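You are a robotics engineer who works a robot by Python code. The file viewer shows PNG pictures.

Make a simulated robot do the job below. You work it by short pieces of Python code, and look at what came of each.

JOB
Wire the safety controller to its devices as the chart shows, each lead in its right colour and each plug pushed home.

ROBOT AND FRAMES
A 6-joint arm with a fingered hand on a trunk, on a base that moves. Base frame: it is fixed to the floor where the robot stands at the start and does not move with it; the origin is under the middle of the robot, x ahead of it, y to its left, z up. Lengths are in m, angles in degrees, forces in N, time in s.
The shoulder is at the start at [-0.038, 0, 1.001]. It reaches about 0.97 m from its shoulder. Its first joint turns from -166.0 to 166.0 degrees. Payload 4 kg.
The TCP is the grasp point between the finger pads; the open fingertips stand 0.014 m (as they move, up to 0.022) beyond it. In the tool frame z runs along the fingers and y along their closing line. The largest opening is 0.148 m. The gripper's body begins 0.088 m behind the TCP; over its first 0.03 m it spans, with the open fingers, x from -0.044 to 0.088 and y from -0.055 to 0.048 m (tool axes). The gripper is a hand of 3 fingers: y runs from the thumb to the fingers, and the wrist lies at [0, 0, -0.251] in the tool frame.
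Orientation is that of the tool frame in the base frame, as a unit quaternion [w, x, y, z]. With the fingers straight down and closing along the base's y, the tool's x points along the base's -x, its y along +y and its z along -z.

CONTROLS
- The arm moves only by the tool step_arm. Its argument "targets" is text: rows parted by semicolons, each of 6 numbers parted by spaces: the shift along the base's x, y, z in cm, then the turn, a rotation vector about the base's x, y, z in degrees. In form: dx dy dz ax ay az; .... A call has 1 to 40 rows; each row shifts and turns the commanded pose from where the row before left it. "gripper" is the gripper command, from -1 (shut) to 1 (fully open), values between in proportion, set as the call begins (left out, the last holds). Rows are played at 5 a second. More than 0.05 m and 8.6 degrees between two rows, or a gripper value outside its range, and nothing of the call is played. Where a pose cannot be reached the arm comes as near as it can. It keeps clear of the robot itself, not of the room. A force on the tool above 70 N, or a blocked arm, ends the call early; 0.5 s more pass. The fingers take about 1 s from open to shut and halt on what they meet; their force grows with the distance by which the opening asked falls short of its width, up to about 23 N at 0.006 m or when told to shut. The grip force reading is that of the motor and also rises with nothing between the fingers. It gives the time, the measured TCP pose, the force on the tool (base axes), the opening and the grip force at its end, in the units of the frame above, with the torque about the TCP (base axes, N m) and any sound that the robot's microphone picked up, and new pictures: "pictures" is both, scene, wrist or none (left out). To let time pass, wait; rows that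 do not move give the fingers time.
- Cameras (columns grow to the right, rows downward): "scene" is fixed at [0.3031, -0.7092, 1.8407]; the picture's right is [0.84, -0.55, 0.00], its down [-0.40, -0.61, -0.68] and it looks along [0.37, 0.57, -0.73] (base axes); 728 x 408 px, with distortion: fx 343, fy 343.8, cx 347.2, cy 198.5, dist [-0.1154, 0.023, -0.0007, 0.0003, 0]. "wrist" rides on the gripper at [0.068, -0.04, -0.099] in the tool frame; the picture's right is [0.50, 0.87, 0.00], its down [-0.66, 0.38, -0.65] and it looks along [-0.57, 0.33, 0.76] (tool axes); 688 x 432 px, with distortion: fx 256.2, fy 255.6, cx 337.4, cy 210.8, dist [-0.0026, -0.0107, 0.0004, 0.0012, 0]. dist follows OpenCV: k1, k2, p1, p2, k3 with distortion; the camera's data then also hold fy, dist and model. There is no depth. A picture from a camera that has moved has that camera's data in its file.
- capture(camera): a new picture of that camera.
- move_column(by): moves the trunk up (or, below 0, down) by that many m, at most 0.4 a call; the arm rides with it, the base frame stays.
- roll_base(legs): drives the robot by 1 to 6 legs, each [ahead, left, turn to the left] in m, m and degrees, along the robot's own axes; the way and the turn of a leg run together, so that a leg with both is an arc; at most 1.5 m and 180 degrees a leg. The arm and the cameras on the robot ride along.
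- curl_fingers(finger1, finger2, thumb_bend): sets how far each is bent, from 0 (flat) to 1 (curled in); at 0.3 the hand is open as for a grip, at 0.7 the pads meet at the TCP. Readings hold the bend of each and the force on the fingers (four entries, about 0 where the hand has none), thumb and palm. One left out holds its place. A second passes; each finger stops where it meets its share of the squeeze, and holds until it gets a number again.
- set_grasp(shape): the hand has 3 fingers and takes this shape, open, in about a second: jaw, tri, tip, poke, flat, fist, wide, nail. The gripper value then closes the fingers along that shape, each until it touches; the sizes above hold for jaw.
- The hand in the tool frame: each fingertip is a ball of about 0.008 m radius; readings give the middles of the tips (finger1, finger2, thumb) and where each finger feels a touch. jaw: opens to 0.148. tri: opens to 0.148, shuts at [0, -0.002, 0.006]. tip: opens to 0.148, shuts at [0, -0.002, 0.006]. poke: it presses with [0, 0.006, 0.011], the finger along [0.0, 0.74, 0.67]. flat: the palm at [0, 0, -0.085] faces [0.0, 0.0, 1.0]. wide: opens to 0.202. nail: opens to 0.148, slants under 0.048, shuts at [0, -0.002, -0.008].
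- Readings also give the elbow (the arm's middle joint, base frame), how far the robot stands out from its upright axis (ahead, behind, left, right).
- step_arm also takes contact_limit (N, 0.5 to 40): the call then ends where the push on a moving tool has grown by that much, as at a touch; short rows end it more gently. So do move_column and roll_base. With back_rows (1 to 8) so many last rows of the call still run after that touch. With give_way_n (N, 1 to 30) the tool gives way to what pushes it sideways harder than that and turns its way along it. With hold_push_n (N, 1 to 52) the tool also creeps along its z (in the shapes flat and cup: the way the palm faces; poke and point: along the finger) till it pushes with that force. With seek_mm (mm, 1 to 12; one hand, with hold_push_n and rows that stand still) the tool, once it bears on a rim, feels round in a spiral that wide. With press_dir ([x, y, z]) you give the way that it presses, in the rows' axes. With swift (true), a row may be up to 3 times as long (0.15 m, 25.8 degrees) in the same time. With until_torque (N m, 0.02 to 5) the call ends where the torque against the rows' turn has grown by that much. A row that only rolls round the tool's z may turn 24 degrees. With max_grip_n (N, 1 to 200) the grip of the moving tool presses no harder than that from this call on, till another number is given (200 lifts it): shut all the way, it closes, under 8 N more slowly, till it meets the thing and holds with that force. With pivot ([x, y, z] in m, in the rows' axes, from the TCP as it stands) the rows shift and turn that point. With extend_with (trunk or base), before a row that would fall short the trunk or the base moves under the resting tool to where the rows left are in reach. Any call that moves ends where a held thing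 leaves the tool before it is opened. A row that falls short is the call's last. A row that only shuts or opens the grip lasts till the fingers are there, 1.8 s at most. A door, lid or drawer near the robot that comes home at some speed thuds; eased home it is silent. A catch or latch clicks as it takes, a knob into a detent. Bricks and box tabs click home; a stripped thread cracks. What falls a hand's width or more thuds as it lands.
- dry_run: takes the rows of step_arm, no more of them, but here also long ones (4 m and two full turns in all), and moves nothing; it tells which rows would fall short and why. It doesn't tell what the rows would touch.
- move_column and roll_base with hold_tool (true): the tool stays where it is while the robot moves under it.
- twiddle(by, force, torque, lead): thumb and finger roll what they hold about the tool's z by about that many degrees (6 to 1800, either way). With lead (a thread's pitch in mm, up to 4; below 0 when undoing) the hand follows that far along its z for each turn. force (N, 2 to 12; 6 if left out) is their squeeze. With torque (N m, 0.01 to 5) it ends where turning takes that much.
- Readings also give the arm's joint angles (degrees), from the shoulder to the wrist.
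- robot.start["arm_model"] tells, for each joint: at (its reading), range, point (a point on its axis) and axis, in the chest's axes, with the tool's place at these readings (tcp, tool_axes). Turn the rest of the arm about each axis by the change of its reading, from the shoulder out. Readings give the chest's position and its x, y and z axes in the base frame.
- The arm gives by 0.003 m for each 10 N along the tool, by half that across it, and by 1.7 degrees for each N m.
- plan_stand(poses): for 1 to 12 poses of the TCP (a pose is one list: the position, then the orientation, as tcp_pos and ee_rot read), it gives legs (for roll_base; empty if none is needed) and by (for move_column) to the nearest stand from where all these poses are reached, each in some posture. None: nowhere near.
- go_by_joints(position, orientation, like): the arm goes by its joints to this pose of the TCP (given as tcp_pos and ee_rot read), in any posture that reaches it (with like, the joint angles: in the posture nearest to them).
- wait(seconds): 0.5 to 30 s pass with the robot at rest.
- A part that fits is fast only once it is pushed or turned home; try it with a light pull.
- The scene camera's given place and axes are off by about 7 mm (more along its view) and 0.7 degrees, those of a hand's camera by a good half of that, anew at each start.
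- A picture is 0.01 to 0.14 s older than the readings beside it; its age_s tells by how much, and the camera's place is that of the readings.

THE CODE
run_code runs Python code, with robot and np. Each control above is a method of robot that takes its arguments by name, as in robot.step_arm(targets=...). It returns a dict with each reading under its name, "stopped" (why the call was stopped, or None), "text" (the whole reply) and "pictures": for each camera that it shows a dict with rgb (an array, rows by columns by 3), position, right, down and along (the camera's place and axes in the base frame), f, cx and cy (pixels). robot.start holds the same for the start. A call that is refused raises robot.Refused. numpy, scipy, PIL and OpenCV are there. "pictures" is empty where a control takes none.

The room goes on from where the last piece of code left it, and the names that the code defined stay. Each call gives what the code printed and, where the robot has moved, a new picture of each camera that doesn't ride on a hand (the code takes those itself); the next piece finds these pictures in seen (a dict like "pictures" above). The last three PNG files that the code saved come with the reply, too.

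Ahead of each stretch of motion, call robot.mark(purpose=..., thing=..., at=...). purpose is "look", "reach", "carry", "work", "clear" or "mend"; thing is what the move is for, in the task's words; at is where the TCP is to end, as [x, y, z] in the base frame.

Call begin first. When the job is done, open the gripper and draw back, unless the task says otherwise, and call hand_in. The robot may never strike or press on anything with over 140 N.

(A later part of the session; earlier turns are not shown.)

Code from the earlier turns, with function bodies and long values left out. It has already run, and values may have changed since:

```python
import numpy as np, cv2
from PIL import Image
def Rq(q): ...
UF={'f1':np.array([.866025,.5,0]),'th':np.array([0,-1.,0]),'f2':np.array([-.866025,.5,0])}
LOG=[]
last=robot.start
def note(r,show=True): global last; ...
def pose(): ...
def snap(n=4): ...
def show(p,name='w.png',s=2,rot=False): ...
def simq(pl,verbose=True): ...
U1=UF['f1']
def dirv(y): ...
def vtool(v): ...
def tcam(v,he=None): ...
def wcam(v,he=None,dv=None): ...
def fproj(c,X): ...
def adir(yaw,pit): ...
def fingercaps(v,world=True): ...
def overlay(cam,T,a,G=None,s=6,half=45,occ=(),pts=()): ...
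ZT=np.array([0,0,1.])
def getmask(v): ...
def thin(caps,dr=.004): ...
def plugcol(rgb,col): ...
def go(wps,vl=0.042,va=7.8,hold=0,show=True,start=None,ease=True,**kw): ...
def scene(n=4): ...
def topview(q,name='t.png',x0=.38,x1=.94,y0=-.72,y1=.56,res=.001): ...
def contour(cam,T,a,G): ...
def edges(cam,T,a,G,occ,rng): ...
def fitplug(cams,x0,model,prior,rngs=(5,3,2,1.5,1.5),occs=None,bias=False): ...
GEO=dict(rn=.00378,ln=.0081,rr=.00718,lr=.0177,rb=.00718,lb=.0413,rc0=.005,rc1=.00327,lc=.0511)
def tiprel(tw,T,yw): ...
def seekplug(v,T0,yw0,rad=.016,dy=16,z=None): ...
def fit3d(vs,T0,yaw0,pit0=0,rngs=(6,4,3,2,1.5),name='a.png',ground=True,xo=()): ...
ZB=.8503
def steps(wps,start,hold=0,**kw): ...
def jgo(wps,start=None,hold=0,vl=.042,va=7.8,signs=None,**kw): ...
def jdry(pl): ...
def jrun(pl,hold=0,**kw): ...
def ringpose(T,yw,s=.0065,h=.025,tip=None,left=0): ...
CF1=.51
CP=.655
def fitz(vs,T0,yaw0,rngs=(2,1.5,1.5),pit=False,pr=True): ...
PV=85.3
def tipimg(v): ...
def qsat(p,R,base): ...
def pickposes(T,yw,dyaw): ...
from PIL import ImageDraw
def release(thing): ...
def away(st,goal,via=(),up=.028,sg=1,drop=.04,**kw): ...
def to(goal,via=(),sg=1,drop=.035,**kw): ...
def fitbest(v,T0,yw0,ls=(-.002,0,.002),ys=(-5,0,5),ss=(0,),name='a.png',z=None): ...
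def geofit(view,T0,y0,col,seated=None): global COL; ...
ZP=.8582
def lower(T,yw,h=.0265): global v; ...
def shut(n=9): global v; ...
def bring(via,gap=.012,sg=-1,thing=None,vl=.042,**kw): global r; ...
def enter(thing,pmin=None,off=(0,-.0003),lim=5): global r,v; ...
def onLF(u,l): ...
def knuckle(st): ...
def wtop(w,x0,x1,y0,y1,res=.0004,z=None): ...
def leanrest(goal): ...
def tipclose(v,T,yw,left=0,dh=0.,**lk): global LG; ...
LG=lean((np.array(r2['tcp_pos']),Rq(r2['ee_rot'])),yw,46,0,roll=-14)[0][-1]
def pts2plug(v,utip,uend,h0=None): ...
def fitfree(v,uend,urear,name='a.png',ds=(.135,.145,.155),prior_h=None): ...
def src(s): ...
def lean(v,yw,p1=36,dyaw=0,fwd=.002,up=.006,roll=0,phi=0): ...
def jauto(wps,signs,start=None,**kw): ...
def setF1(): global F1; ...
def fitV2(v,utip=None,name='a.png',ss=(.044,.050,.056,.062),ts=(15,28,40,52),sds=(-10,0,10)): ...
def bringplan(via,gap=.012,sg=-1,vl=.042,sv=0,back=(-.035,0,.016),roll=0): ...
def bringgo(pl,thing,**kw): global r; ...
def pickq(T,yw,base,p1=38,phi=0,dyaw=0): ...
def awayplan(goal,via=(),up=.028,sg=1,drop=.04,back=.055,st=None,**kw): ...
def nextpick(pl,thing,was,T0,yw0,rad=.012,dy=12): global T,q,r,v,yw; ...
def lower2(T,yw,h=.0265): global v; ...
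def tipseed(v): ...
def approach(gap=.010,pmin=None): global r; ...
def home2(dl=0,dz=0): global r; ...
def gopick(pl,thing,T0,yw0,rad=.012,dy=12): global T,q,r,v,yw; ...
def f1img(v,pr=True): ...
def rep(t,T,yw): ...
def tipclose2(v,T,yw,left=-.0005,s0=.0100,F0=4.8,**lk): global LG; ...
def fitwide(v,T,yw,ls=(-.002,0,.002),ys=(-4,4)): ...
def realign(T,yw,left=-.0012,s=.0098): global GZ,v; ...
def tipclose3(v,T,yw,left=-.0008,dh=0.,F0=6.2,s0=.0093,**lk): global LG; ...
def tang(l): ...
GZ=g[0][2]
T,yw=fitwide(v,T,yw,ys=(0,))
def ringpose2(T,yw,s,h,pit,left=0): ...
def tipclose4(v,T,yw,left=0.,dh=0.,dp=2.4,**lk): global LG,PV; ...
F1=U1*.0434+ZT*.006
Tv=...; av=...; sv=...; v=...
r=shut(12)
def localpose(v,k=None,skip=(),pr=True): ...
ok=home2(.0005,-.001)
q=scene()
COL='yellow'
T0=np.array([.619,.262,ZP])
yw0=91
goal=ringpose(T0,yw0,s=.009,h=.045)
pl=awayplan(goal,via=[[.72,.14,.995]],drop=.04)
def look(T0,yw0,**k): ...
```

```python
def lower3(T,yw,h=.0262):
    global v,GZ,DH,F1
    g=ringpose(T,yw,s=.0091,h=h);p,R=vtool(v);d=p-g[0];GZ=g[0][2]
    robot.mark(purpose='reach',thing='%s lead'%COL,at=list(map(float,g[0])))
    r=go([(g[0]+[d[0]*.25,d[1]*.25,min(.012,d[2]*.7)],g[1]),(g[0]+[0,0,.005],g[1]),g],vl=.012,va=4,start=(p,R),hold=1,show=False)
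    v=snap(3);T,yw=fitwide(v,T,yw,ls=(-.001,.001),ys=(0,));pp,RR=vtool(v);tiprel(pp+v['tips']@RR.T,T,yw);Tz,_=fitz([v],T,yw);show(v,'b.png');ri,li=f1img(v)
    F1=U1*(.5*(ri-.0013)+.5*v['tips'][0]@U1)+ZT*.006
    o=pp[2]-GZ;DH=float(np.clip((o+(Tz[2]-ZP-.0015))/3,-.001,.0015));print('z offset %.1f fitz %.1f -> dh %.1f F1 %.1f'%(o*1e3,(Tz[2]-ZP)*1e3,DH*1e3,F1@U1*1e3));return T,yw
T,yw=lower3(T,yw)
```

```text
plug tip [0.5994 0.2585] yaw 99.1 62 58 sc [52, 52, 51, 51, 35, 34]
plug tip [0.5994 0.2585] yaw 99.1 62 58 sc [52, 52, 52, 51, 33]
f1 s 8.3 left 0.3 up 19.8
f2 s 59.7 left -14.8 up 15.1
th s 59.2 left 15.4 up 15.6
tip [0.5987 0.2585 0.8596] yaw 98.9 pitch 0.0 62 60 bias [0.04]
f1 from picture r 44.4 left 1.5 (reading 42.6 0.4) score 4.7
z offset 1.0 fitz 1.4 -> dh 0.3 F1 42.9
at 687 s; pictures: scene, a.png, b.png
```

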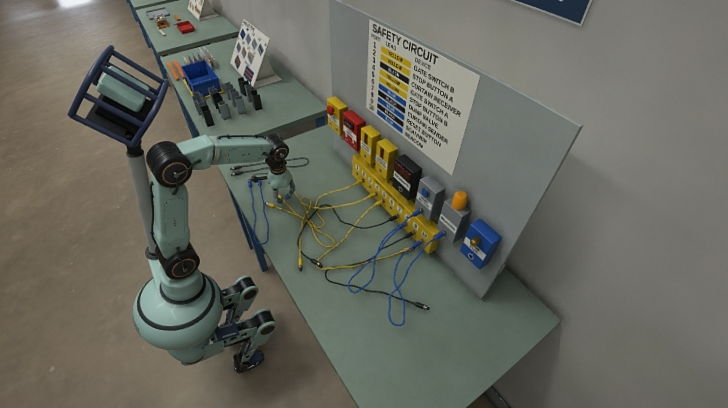

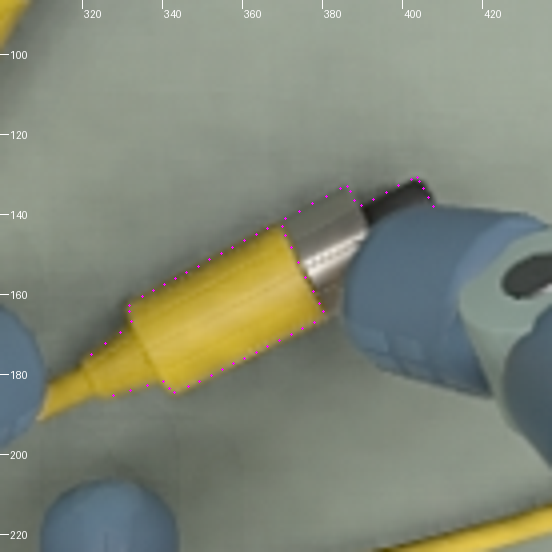

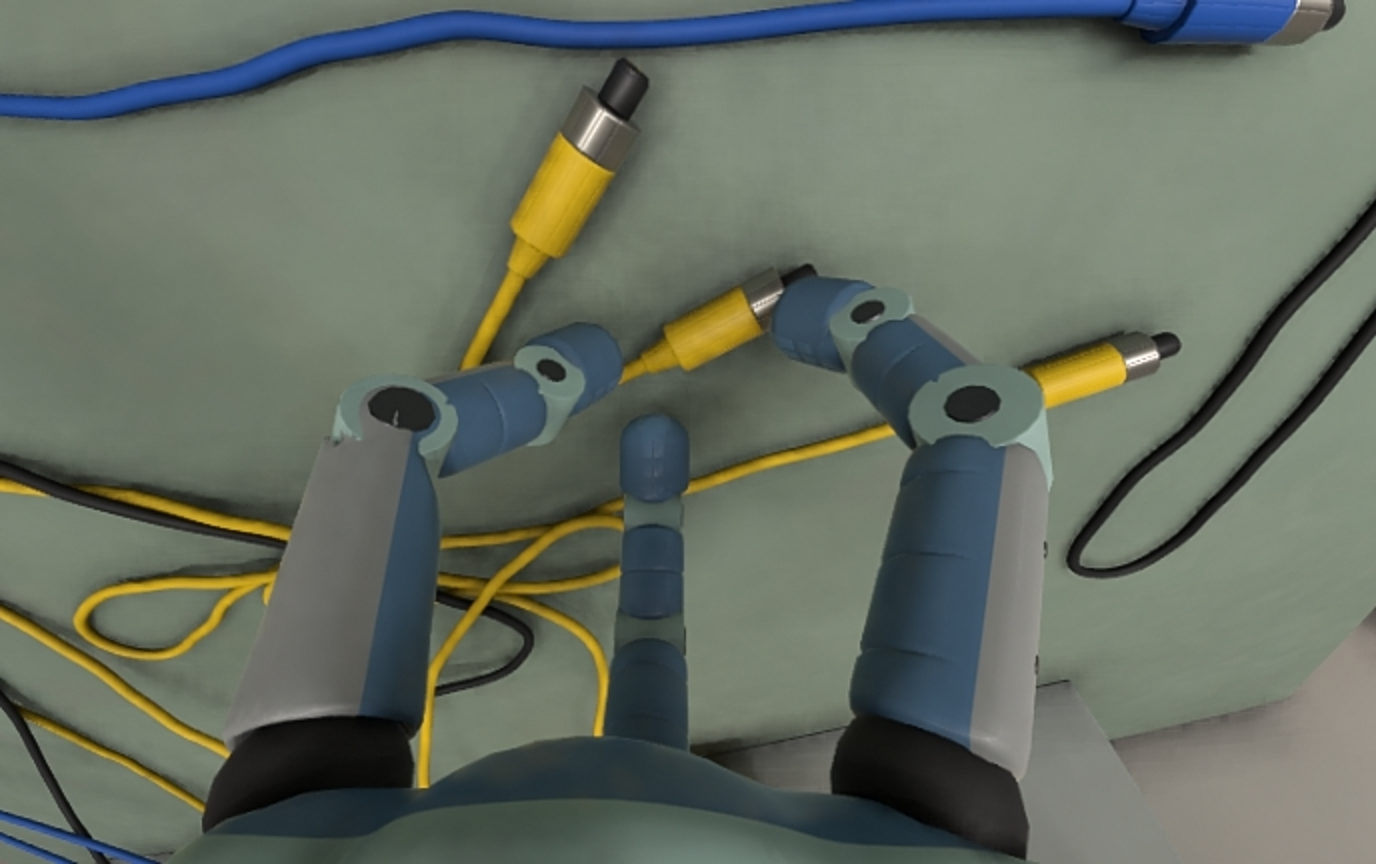

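```python
def dotip(left=-.0004,**lk):
    global v,Tv,av,sv,ok
    robot.mark(purpose='reach',thing='%s lead'%COL,at=list(map(float,pickposes(T,yw,0)[1][0])))
    ok=tipclose4(v,T,yw,left=left,dh=DH,**lk);print(ok)
    v=snap(1);show(v,'b.png')
    if ok: v=snap(3);Tv,av,sv=fitV2(v,ss=(.046,.053,.06),ts=(16,28,40),sds=(-6,6))
dotip(p1=34,up=.007,fwd=0.)
```

```text
n 14 q end [ 19.  13. 104.  51.  89. -79.] min [ -6.  -2. 104.   4.  63. -79.] max [ 19.  13. 106.  51.  89. -35.] maxstep [5. 3. 0. 8. 5. 8.] err 0.000
dry: every row is in reach
688.5 [1.2, 0.6, 0.1, 0.1, 0.0, 0.0] h [17.7 11.1 11.7] s -0.3 l 2.8 back 3 left -6 d 7.0
689.3 [0.4, 1.3, 0.0, 0.1, 1.0, 0.0] h [15.8 10.1 10.1] s -1.2 l 0.7 back 18 left -8 d 6.2
690.6 [1.4, 6.3, 0.0, 0.0, 4.4, 0.1] h [17.5 10.3  9.9] s 0.7 l -0.4 back 15 left -24 d 7.2
False
at 691 s; pictures: scene, b.png
```

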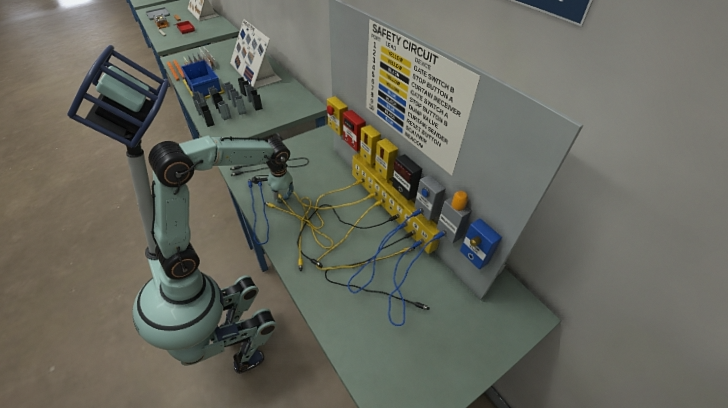

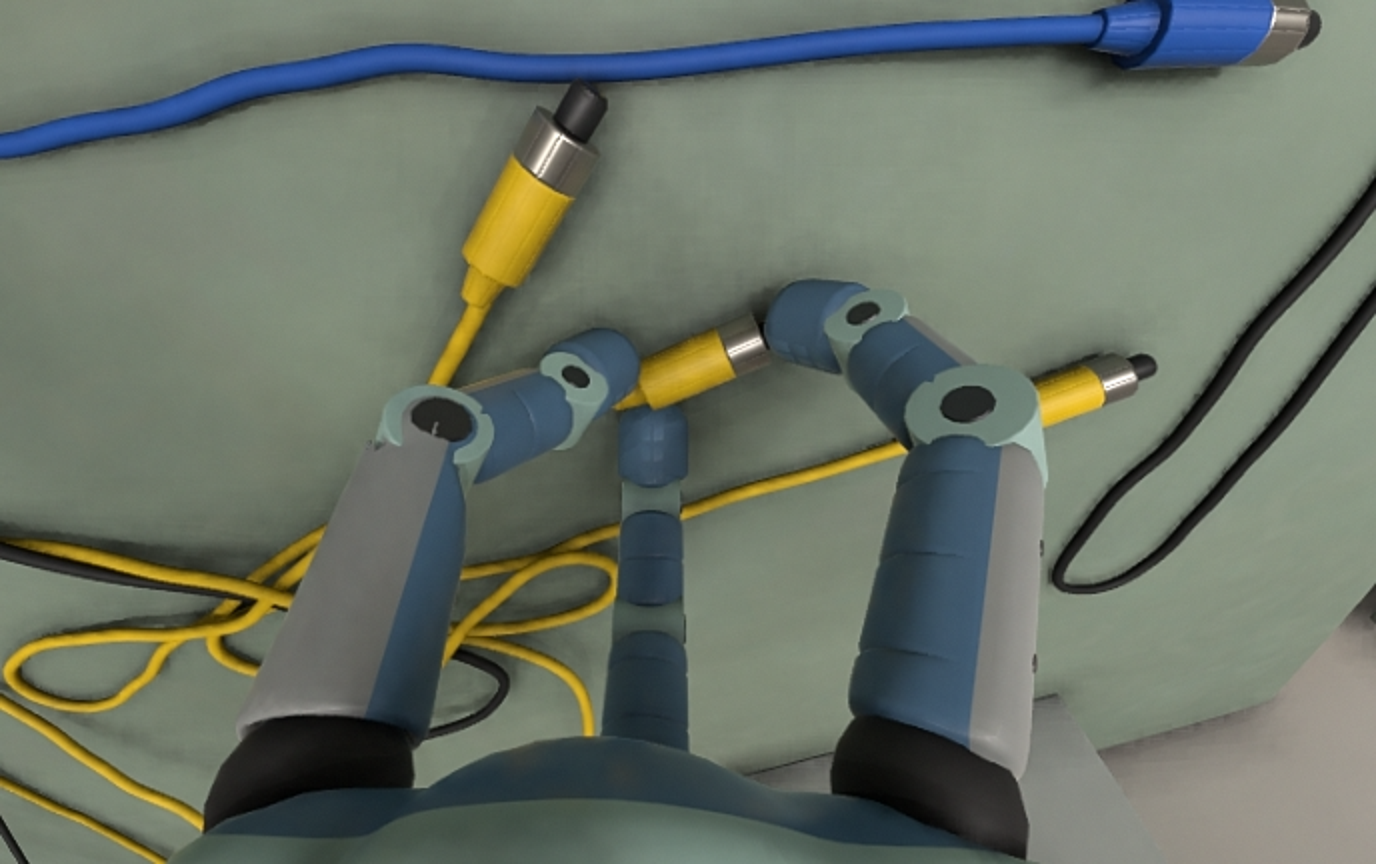

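```python
v=snap(3);pp,RR=vtool(v);tw=pp+v['tips']@RR.T;print((tw-[0,0,ZB]).round(4),last['fingertips'],last['touch'],last['bend'])
for p0 in(0,-12):
    out=fit3d([v],T+dirv(yw)*.001,yw,pit0=p0)
for i in(0,1,2):
    d=RR@(np.array(last['touch'][i])-v['tips'][i]);print(i,'touch dir fwd %.1f left %.1f up %.1f'%(d@dirv(yw)*1e3,d@dirv(yw+90)*1e3,d[2]*1e3))
```

```text
[[0.5998 0.2589 0.0174]
 [0.6188 0.214  0.0101]
 [0.596  0.21   0.0097]] [[0.036, 0.0211, 0.0062], [-0.0113, 0.0071, 0.0074], [0.0, -0.0131, 0.0077]] [[0.0324, 0.0223, 0.0123], [-0.0095, 0.0036, 0.0128], [-0.0019, -0.0082, 0.01]] [0.52, 0.66, 0.69]
tip [0.6029 0.2586 0.8604] yaw 93.8 pitch 2.3 43 42 cone [0.606  0.2117 0.8585]
tip [0.6029 0.2585 0.8604] yaw 93.8 pitch 2.2 43 40 cone [0.6061 0.2117 0.8585]
0 touch dir fwd -1.7 left -2.9 up -6.4
1 touch dir fwd 0.5 left 3.9 up -5.4
2 touch dir fwd 1.1 left -5.2 up -2.2
at 692 s; pictures: a.png
```

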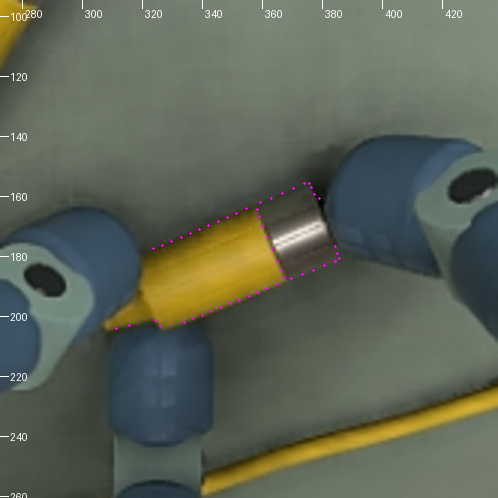

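```python
HS=((.0106,.0228),(.0106,.0198),(.0082,.0193),(.0056,.0186),(.0032,.0176),(.0018,.0169));S0=.0106
def measure_low(T,yw,ls=(-.001,.001),ys=(0,)):
    global v,DH,F1
    v=snap(3);T,yw=fitwide(v,T,yw,ls=ls,ys=ys);pp,RR=vtool(v);tiprel(pp+v['tips']@RR.T,T,yw);Tz,_=fitz([v],T,yw);show(v,'b.png');ri,li=f1img(v)
    F1=U1*(.5*(ri-.0013)+.5*v['tips'][0]@U1)+ZT*.006
    o=pp[2]-GZ;DH=float(np.clip((o+(Tz[2]-ZP-.0015))/3,-.001,.0012));print('z offset %.1f fitz %.1f -> dh %.1f F1 %.1f'%(o*1e3,(Tz[2]-ZP)*1e3,DH*1e3,F1@U1*1e3));return T,yw
def lower3(T,yw,h=.0262):
    global GZ
    g=ringpose(T,yw,s=S0+.0005,h=h);p,R=vtool(v);d=p-g[0];GZ=g[0][2]
    robot.mark(purpose='reach',thing='%s lead'%COL,at=list(map(float,g[0])))
    r=go([(g[0]+[d[0]*.25,d[1]*.25,min(.012,d[2]*.7)],g[1]),(g[0]+[0,0,.005],g[1]),g],vl=.012,va=4,start=(p,R),hold=1,show=False)
    return measure_low(T,yw)
def realign(T,yw):
    global v,GZ
    robot.mark(purpose='mend',thing='%s lead'%COL,at=list(map(float,ringpose(T,yw,s=S0,h=.0262)[0])))
    r=note(robot.curl_fingers(finger1=CF1,finger2=CP,thumb_bend=CP),False);print(r['bend'],r['fingertips'])
    v=snap(3);T,yw=fitwide(v,T,yw,ls=(-.004,-.002,0,.002,.004),ys=(-6,0,6))
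    g=ringpose(T,yw,s=S0+.001,h=.0262);p,R=vtool(v);GZ=g[0][2]
    r=go([(p+[0,0,g[0][2]-p[2]+.002],R),(g[0]+[0,0,.0015],g[1]),g],vl=.008,va=4,start=(p,R),hold=1,show=False)
    return measure_low(T,yw,ls=(-.002,0,.002),ys=(-3,3))
def tipclose4(v,T,yw,left=0.,dh=0.,dp=1.6,**lk):
    global LG,PV
    PV0=PV;W=[ringpose2(T,yw,s,h+dh,PV-dp*f,left) for (s,h),f in zip(HS,(0,0,.25,.5,.8,1))];pit=PV0-dp
    if np.linalg.norm((W[0][0]-vtool(v)[0])[:2])>.0018: W=[ringpose2(T,yw,HS[0][0],.0258+dh,PV,left)]+W
    try:
        PV=pit;pl=(W+lean(W[-1],yw,**lk)[0],vtool(v));simq(pl)
        if not jdry(pl): return None
        r1=steps(W,vtool(v),hold=0);t0=r1['time'];a=tang(r1);d=dirv(yw);f=r1['finger forces'][0]
        if a is not None and a[0]<17.5 and a[2]<.0085:
            if f<3.0:   # on the nose: press it down, the pair stays at its height
                PV=pit+4.5;x=ringpose2(T,yw,HS[-1][0]+.0016,HS[-1][1]+dh-.0034,PV,left)
            else: x=ringpose2(T,yw,HS[-1][0]-.0022,HS[-1][1]+dh-.0008,pit,left)
            r1=steps([x],W[-1],hold=0);a=tang(r1)
        ok=not(a is None or a[0]<15 or a[2]>.0085 or r1['finger forces'][0]<1.2)
        if ok:
            r=note(robot.curl_fingers(finger2=.715,thumb_bend=.715),False)
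            ok=max(r['finger forces'][1],r['finger forces'][4])<2.5 and r['finger forces'][0]>.2
        t1=last['time']
        if ok:
            pl=lean(pose(),yw,**lk);LG=pl[0][-1];r=jrun(pl)
            if r['stopped'] and 'left the tool' in r['stopped'] and jgo.ang>12: r=jrun(leanrest(LG))
    finally: PV=PV0
    for l in LOG[-8:]:
        if 'tcp_pos' in l and t0<=l['time']<=t1:
            a=tang(l);tp=np.array(l['tcp_pos'])+np.array(l['fingertips'])@Rq(l['ee_rot']).T;dd=tp[0]-T
            print(l['time'],l['finger forces'],'h',((tp[:,2]-ZB)*1e3).round(1),'s %.1f l %.1f'%(-dd@d*1e3,dd@dirv(yw+90)*1e3),None if a is None else 'back %.0f left %.0f d %.1f'%(a[0],a[1],a[2]*1e3))
    return ok
T,yw=realign(np.r_[out[0][:2],ZP],out[1])
```

```text
[0.51, 0.67, 0.67] [[0.0381, 0.0221, 0.0064], [-0.011, 0.0064, 0.0077], [-0.0004, -0.0177, 0.0089]]
plug tip [0.6022 0.2591] yaw 95.9 54 50 sc [46, 46, 46, 45, 45, 45]
plug tip [0.6022 0.2591] yaw 95.9 52 48 sc [46, 46, 46, 42, 29]
plug tip [0.601  0.2579] yaw 95.4 60 57 sc [50, 50, 50, 50, 47, 47]
plug tip [0.601  0.2579] yaw 95.3 60 57 sc [50, 50, 50, 45, 34]
f1 s 11.3 left -1.1 up 17.3
f2 s 63.0 left -16.3 up 13.4
th s 63.8 left 14.1 up 12.2
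tip [0.6008 0.2579 0.8588] yaw 95.2 pitch 0.0 60 56 bias [0.09]
f1 from picture r 44.0 left 0.6 (reading 43.2 -0.2) score 5.2
z offset -1.2 fitz 0.6 -> dh -0.7 F1 43.0
at 695 s; pictures: scene, a.png, b.png
```

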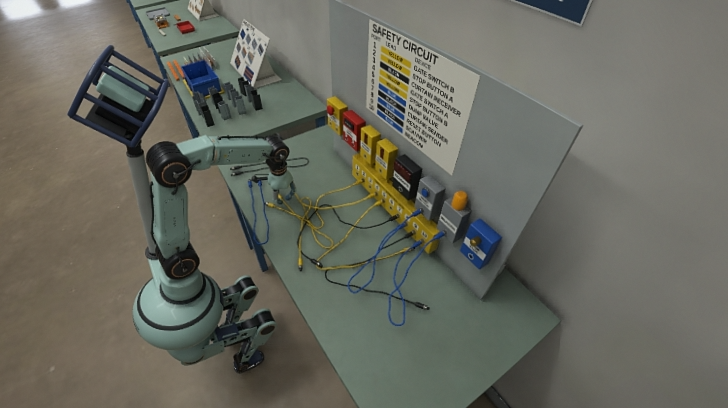

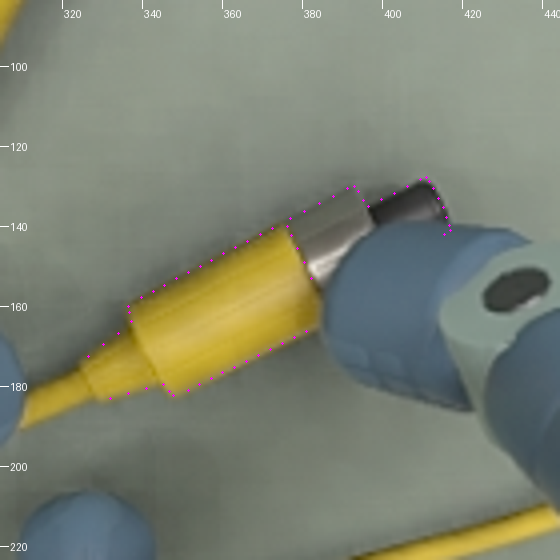

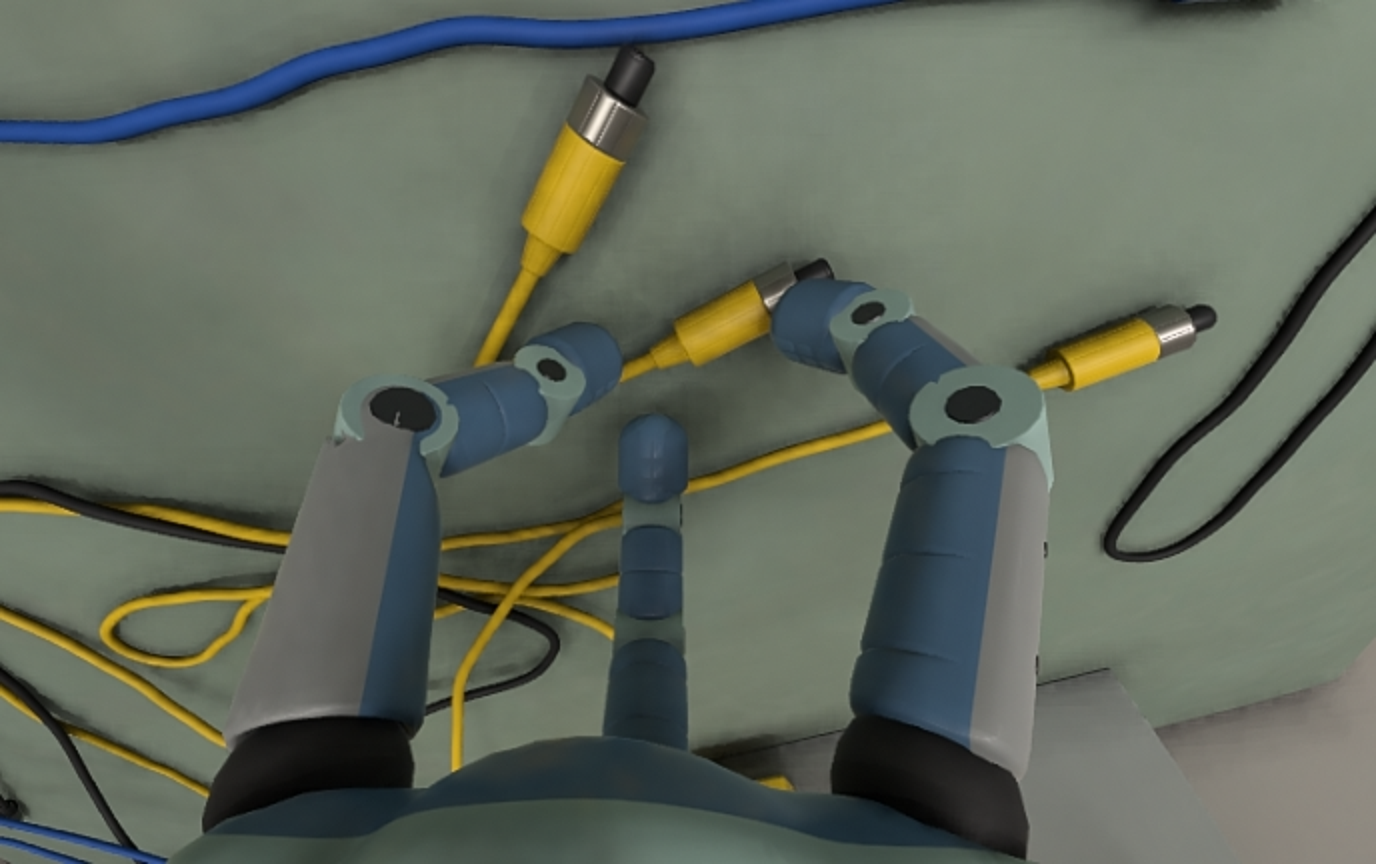

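```python
DH=-.0003;dotip(left=-.0006,p1=34,up=.007,fwd=0.)
```

```text
n 14 q end [ 20.  11. 106.  53.  87. -78.] min [ -6.  -3. 105.   4.  62. -78.] max [ 20.  11. 106.  53.  87. -32.] maxstep [5. 3. 0. 9. 5. 9.] err 0.000
dry: every row is in reach
697.0 [0.0, 0.1, 0.0, 0.1, 0.0, 0.1] h [16.3 11.4 10.4] s -3.1 l -7.9 None
False
at 697 s; pictures: scene, b.png
```

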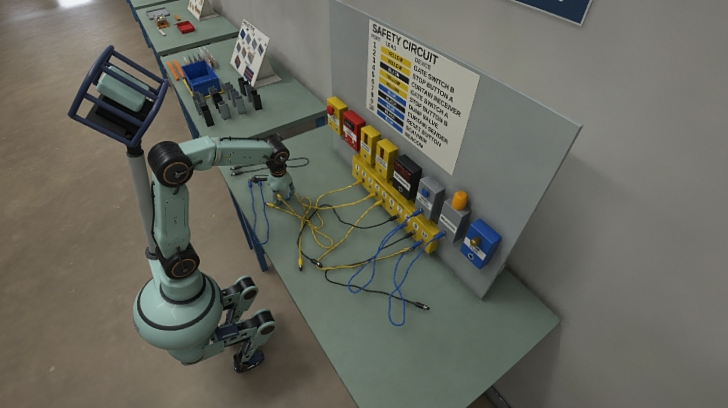

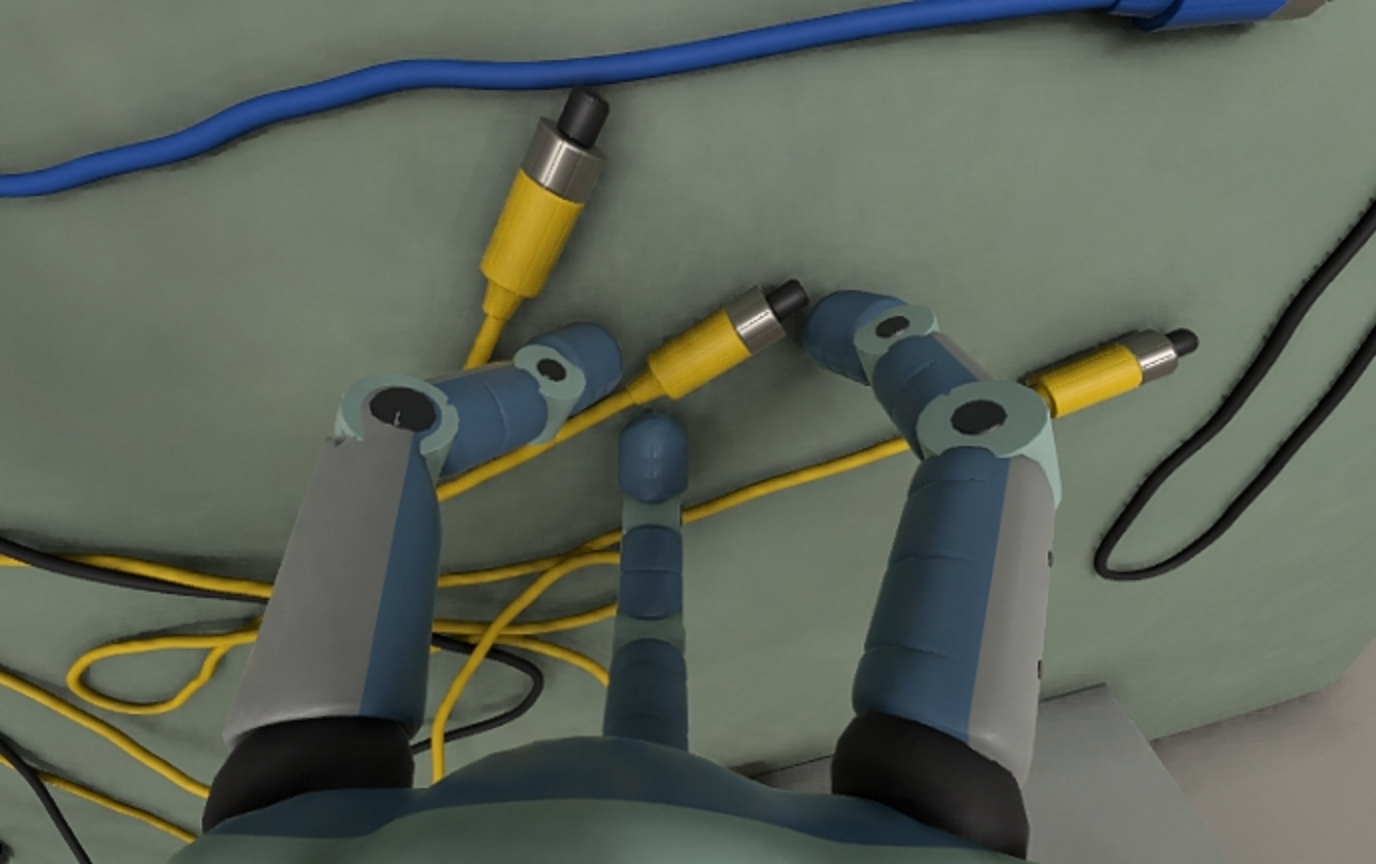

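```python
prev=None
for l in LOG:
    if 'shape' in l and l['shape']!=prev:
        R=Rq(l['ee_rot']);print(l['time'],l['shape'],'pitch %.0f'%np.degrees(np.arcsin(-R[2,2])),end=' | ');prev=l['shape']
print()
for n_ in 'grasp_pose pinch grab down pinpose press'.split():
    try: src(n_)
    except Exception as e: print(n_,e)
P_=[]
for l in LOG:
    t=l.get('touch')
    if t and 'fingertips' in l:
        for i,u in enumerate([UF['f1'],UF['f2'],UF['th']]):
            if isinstance(t[i],(list,tuple)):
                d=np.array(t[i])-np.array(l['fingertips'][i]);P_.append((d@u*1e3,d[2]*1e3,d@np.cross(ZT,u)*1e3,np.array(l['fingertips'][i])@u*1e3,l['time']))
P_=np.array(P_);im=Image.new('RGB',(700,700),'white');dr=ImageDraw.Draw(im);dr.ellipse([350-160,350-160,350+160,350+160],outline='gray')
for x,z,l_,r_,t_ in P_:
    c_=(255,0,0) if r_>35 else (0,0,255) if r_<20 else (0,160,0);dr.ellipse([350+x*20-3,350+z*20-3,350+x*20+3,350+z*20+3],fill=c_)
im.save('a.png');print(len(P_))
```

```text
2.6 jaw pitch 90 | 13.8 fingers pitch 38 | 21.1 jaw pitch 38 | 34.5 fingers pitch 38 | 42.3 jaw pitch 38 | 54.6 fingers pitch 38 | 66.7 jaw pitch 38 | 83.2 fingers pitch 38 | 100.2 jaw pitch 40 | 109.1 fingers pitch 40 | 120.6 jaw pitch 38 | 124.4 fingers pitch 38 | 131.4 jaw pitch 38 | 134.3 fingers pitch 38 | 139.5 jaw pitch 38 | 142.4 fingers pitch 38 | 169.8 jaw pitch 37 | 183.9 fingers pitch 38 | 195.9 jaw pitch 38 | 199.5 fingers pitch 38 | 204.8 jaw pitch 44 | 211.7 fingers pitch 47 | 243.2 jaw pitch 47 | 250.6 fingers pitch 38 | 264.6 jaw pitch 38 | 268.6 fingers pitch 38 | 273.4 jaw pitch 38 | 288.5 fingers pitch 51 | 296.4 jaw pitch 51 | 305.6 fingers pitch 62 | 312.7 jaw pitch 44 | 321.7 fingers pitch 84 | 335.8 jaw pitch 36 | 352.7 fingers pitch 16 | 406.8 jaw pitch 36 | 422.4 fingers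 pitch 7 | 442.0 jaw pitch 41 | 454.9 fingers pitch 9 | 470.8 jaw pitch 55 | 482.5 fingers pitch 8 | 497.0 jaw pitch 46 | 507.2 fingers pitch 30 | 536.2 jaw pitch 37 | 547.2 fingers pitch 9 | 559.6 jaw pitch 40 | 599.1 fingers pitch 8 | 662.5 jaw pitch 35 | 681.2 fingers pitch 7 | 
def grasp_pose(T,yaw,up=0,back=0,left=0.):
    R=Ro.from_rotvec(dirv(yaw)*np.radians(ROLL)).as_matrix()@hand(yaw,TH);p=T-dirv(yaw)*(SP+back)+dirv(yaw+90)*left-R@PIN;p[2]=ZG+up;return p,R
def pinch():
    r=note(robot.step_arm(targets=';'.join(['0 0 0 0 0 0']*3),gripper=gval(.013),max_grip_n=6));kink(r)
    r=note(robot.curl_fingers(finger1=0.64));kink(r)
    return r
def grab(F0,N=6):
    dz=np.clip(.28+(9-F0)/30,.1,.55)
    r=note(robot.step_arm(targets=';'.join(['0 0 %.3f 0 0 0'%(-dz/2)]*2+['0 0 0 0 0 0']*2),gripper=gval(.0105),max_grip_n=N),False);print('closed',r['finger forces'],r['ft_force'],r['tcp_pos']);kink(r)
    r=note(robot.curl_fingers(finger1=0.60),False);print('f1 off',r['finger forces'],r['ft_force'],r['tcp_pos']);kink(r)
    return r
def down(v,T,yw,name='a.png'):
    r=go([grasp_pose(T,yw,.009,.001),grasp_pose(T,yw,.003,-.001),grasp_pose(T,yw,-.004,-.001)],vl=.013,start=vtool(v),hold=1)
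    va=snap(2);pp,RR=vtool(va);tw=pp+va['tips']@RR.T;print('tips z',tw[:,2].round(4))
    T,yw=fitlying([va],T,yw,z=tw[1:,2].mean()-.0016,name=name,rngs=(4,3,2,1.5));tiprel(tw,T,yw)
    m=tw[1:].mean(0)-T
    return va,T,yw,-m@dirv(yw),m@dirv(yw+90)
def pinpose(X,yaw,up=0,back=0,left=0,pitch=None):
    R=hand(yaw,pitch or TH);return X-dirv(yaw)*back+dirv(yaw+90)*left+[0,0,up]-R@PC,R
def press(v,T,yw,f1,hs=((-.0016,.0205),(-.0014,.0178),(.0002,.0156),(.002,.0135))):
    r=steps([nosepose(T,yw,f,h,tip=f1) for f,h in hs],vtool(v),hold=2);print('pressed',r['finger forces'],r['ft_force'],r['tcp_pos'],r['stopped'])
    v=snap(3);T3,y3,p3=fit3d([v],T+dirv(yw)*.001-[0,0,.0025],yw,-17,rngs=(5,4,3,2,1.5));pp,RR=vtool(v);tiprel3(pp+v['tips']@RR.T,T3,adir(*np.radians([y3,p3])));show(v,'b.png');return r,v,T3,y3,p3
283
at 697 s; pictures: a.png
```

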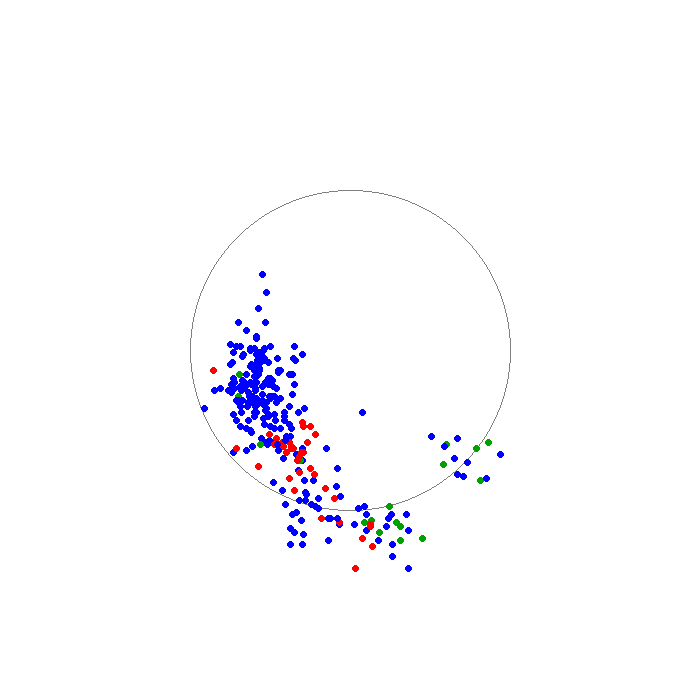

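```python
PV=83.0;S0=.0092
HS=((.0094,.0228),(.0094,.0200),(.0073,.0193),(.0052,.0184),(.0036,.0176))
def realign(T,yw):
    global v,GZ
    robot.mark(purpose='mend',thing='%s lead'%COL,at=list(map(float,ringpose(T,yw,s=S0,h=.0262)[0])))
    r=note(robot.curl_fingers(finger1=CF1,finger2=CP,thumb_bend=CP),False);print(r['bend'],r['fingertips'])
    v=snap(3);T,yw=fitwide(v,T,yw,ls=(-.004,-.002,0,.002,.004),ys=(-6,0,6))
    g=ringpose(T,yw,s=S0+.0007,h=.0272);p,R=vtool(v);GZ=g[0][2]
    r=go([(p+[0,0,g[0][2]-p[2]+.002],R),(g[0]+[0,0,.0015],g[1]),g],vl=.008,va=4,start=(p,R),hold=1,show=False)
    return measure_low(T,yw,ls=(-.002,0,.002),ys=(-3,3))
T,yw=realign(T,yw);print(last['fingertips'])
```

```text
[0.51, 0.65, 0.65] [[0.038, 0.0225, 0.0064], [-0.015, 0.0085, 0.0055], [-0.0003, -0.0181, 0.0066]]
plug tip [0.594  0.2557] yaw 99.7 61 53 sc [50, 50, 38, 37, 34, 29]
plug tip [0.594  0.2557] yaw 99.6 61 57 sc [51, 50, 50, 35, 34]
plug tip [0.598  0.2562] yaw 98.8 63 61 sc [56, 56, 53, 52, 40, 39]
plug tip [0.598  0.2562] yaw 98.8 63 60 sc [56, 56, 56, 40, 38]
f1 s 8.5 left 1.7 up 19.8
f2 s 61.0 left -13.3 up 14.2
th s 61.7 left 17.1 up 13.0
tip [0.5983 0.2563 0.8579] yaw 98.7 pitch 0.0 63 60 bias [0.13]
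f1 from picture r 45.0 left 0.6 (reading 44.2 -0.5) score 4.6
z offset 0.7 fitz -0.3 -> dh -0.4 F1 43.9
[[0.038, 0.0225, 0.0064], [-0.015, 0.0085, 0.0055], [-0.0003, -0.0181, 0.0066]]
at 702 s; pictures: scene, a.png, b.png
```

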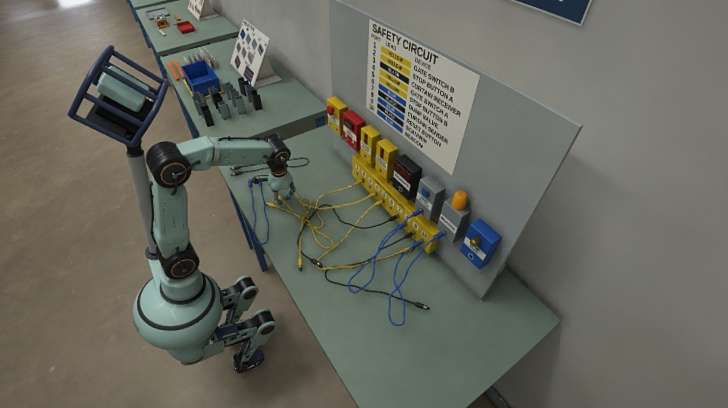

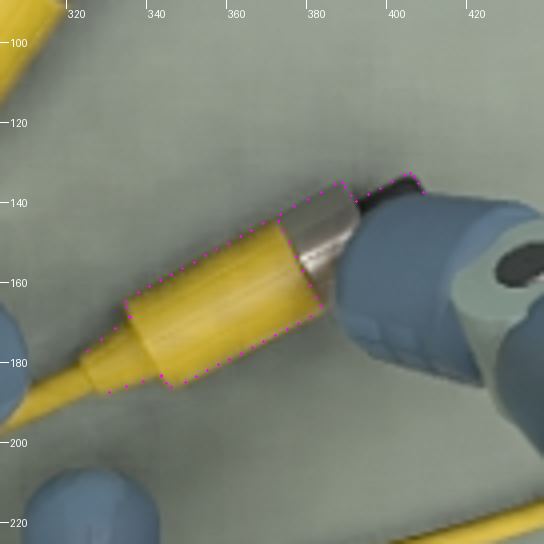

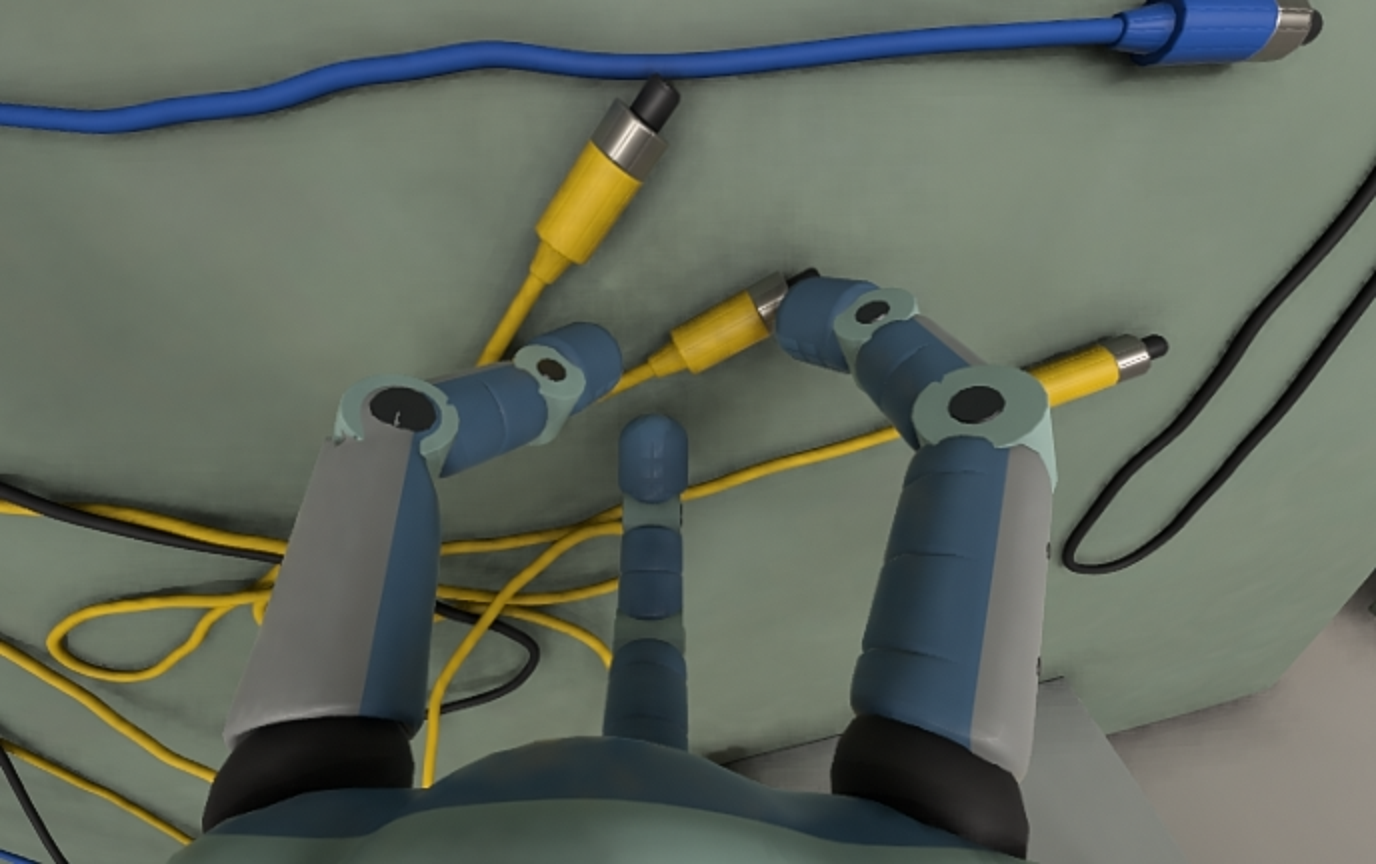

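```python
def tstat(l):
    a=tang(l);tp=np.array(l['tcp_pos'])+np.array(l['fingertips'])@Rq(l['ee_rot']).T;dd=tp[0]-T
    print(l['time'],l['finger forces'],'h',((tp[:,2]-ZB)*1e3).round(1),'s %.1f l %.1f'%(-dd@dirv(yw)*1e3,dd@dirv(yw+90)*1e3),None if a is None else 'back %.0f left %.0f d %.1f'%(a[0],a[1],a[2]*1e3));return a
def tilt(v,name='a.png'):
    c=wcam(v);c['mask']=getmask(v);c['pmask']=plugcol(v['rgb'],COL).astype(np.float32);o=thin(fingercaps(v),.001);res=[]
    def mod(x):
        a=adir(x[2],x[3]);u=np.cross(a,np.cross([0,0,1.],a));u/=np.linalg.norm(u);return np.r_[x[:2],ZB+.00065+x[4]]+u*.00725+a*.0085,a,GEO
    P=T-dirv(yw)*.0085
    for th in(0,-8,-16,-24):
        for s in(-.0015,.0015):
            for dy in(-3,3):
                try: x,info=fitplug([c],np.r_[(P+dirv(yw)*s)[:2],np.radians(yw+dy),np.radians(th),0],mod,lambda x:np.r_[x[4]/.001,(x[:2]-P[:2])/.003,(x[2]-np.radians(yw))/.1],(4,3,2,1.5),[o])
                except Exception: continue
                q_,n_,w=edges(c,*mod(x),o,1.5);e=((fproj(c,contour(c,*mod(x))[0])-q_)*n_).sum(1);res.append(((np.minimum(w*2,1)*np.exp(-.5*(e/.6)**2)).sum(),x))
    res.sort(key=lambda t:-t[0]);x=res[0][1];Tt,a,_=mod(x);pp,RR=vtool(v);tw=pp+v['tips']@RR.T;C=Tt-a*.05;d=x[:2]-P[:2]
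    print('tilt %.1f dyaw %.1f pivot fwd %.1f left %.1f | cone above pair %.1f left %.1f'%(-np.degrees(x[3]),np.degrees(x[2])-yw,d@dirv(yw)[:2]*1e3,d@dirv(yw+90)[:2]*1e3,(C[2]-tw[1:,2].mean())*1e3,(C-tw[1:].mean(0))@dirv(yw+90)*1e3),[(round(s),round(-np.degrees(x[3]))) for s,x in res[:5]])
    c=dict(c);c['rgb']=(255*(v['rgb']/255.)**.7).astype(np.uint8);overlay(c,Tt,a,s=5,half=62,occ=o).save(name);return x
def roll1(left=-.0003):
    global r,v,WL
    W=[ringpose2(T,yw,s,h+DH,PV,left) for s,h in HS]
    if np.linalg.norm((W[0][0]-vtool(v)[0])[:2])>.0012: W=[ringpose2(T,yw,HS[0][0],.0258+DH,PV,left)]+W
    robot.mark(purpose='reach',thing='%s lead'%COL,at=list(map(float,W[-1][0])))
    r=steps(W,vtool(v),hold=0);WL=W[-1];v=snap(1);a=tstat(r);show(v,'b.png');return a
DH=-.0002;a=roll1();x=tilt(v)
```

```text
703.7 [3.3, 0.0, 0.0, 0.0, 0.0, 0.1] h [19.1 13.7 12.5] s 1.6 l -3.7 back 32 left 32 d 6.7
tilt 17.0 dyaw 5.6 pivot fwd 1.8 left -0.3 | cone above pair 6.8 left -4.9 [(54, 17), (54, 17), (54, 17), (54, 17), (54, 17)]
at 704 s; pictures: scene, b.png, a.png
```

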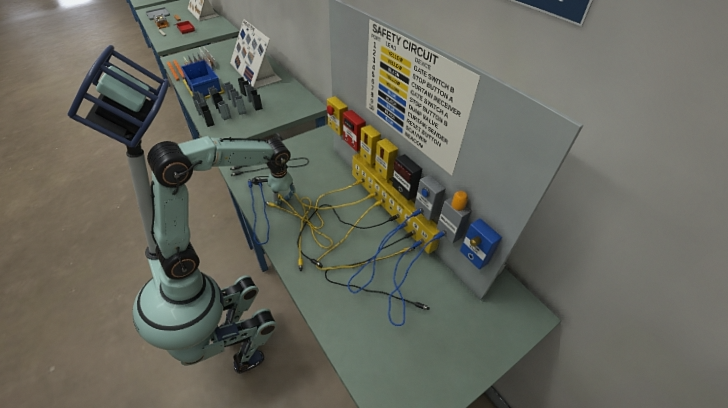

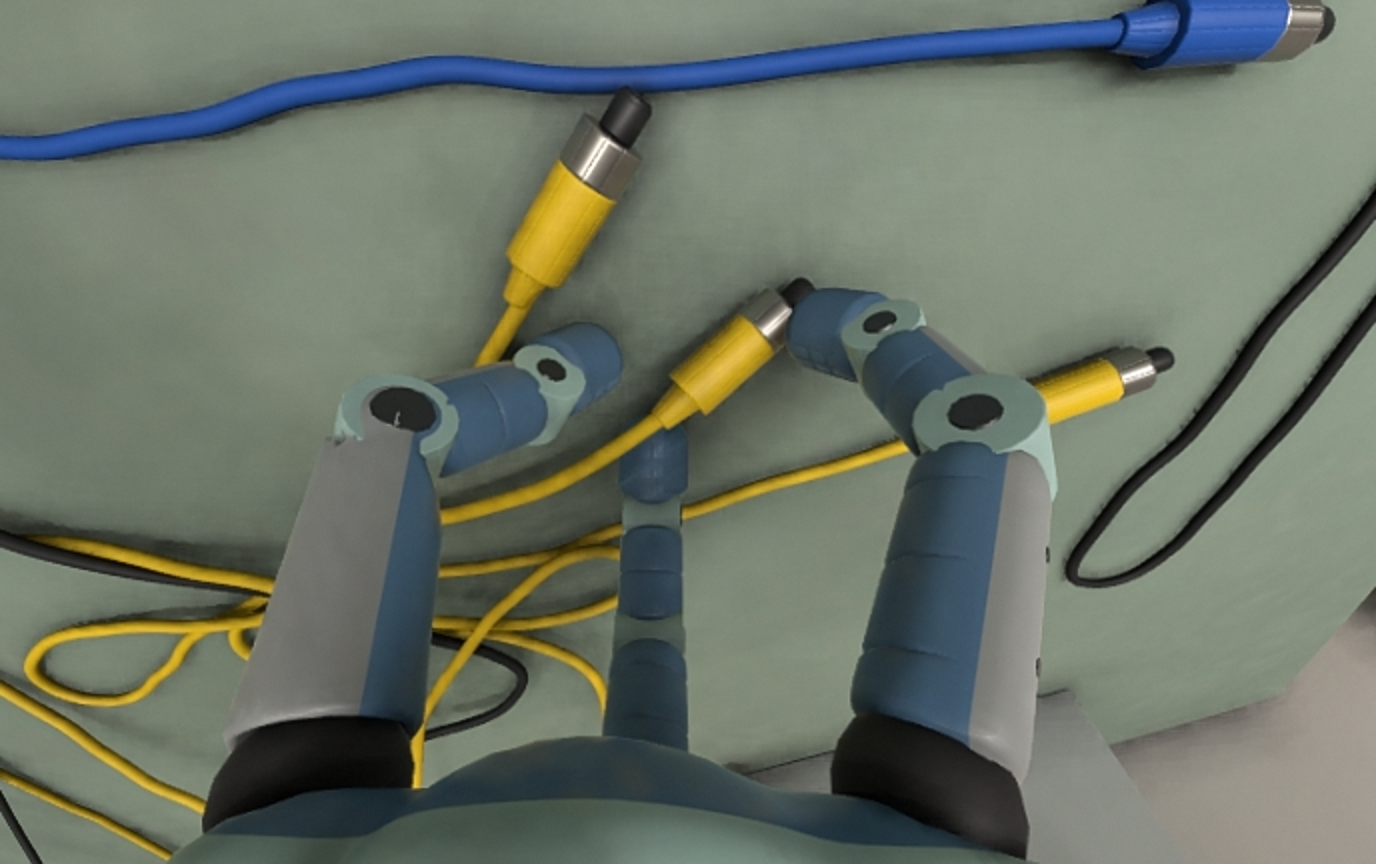

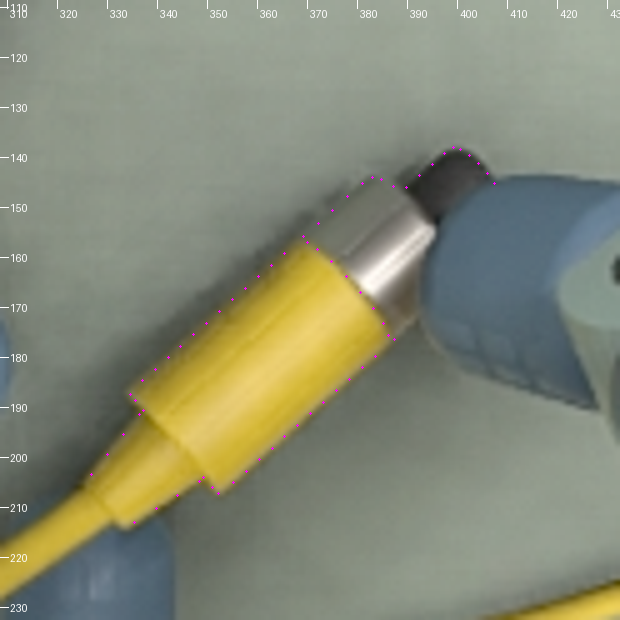

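```python
def closelean(**lk):
    global r,v,LG,Tv,av,sv
    r=note(robot.curl_fingers(finger2=.715,thumb_bend=.715),False);tstat(r)
    ok=max(r['finger forces'][1],r['finger forces'][4])<2.5
    if ok:
        w=snap(1);c=tcam(w)
        pl=lean(pose(),yw,**lk);LG=pl[0][-1];r=jrun(pl)
        if r['stopped'] and 'left the tool' in r['stopped'] and jgo.ang>12: r=jrun(leanrest(LG))
    v=snap(3 if ok else 1);show(v,'b.png')
    if ok: Tv,av,sv=fitV2(v,ss=(.046,.053,.06),ts=(16,28,40),sds=(-6,6))
    return ok
ok=closelean(p1=34,up=.007,fwd=0.);print(ok)
```

```text
707.5 [2.5, 3.5, 0.0, 0.0, 4.0, 0.0] h [17.9 11.7 14.6] s 1.9 l -0.2 back -10 left -14 d 10.6
False
at 708 s; pictures: scene, b.png
```

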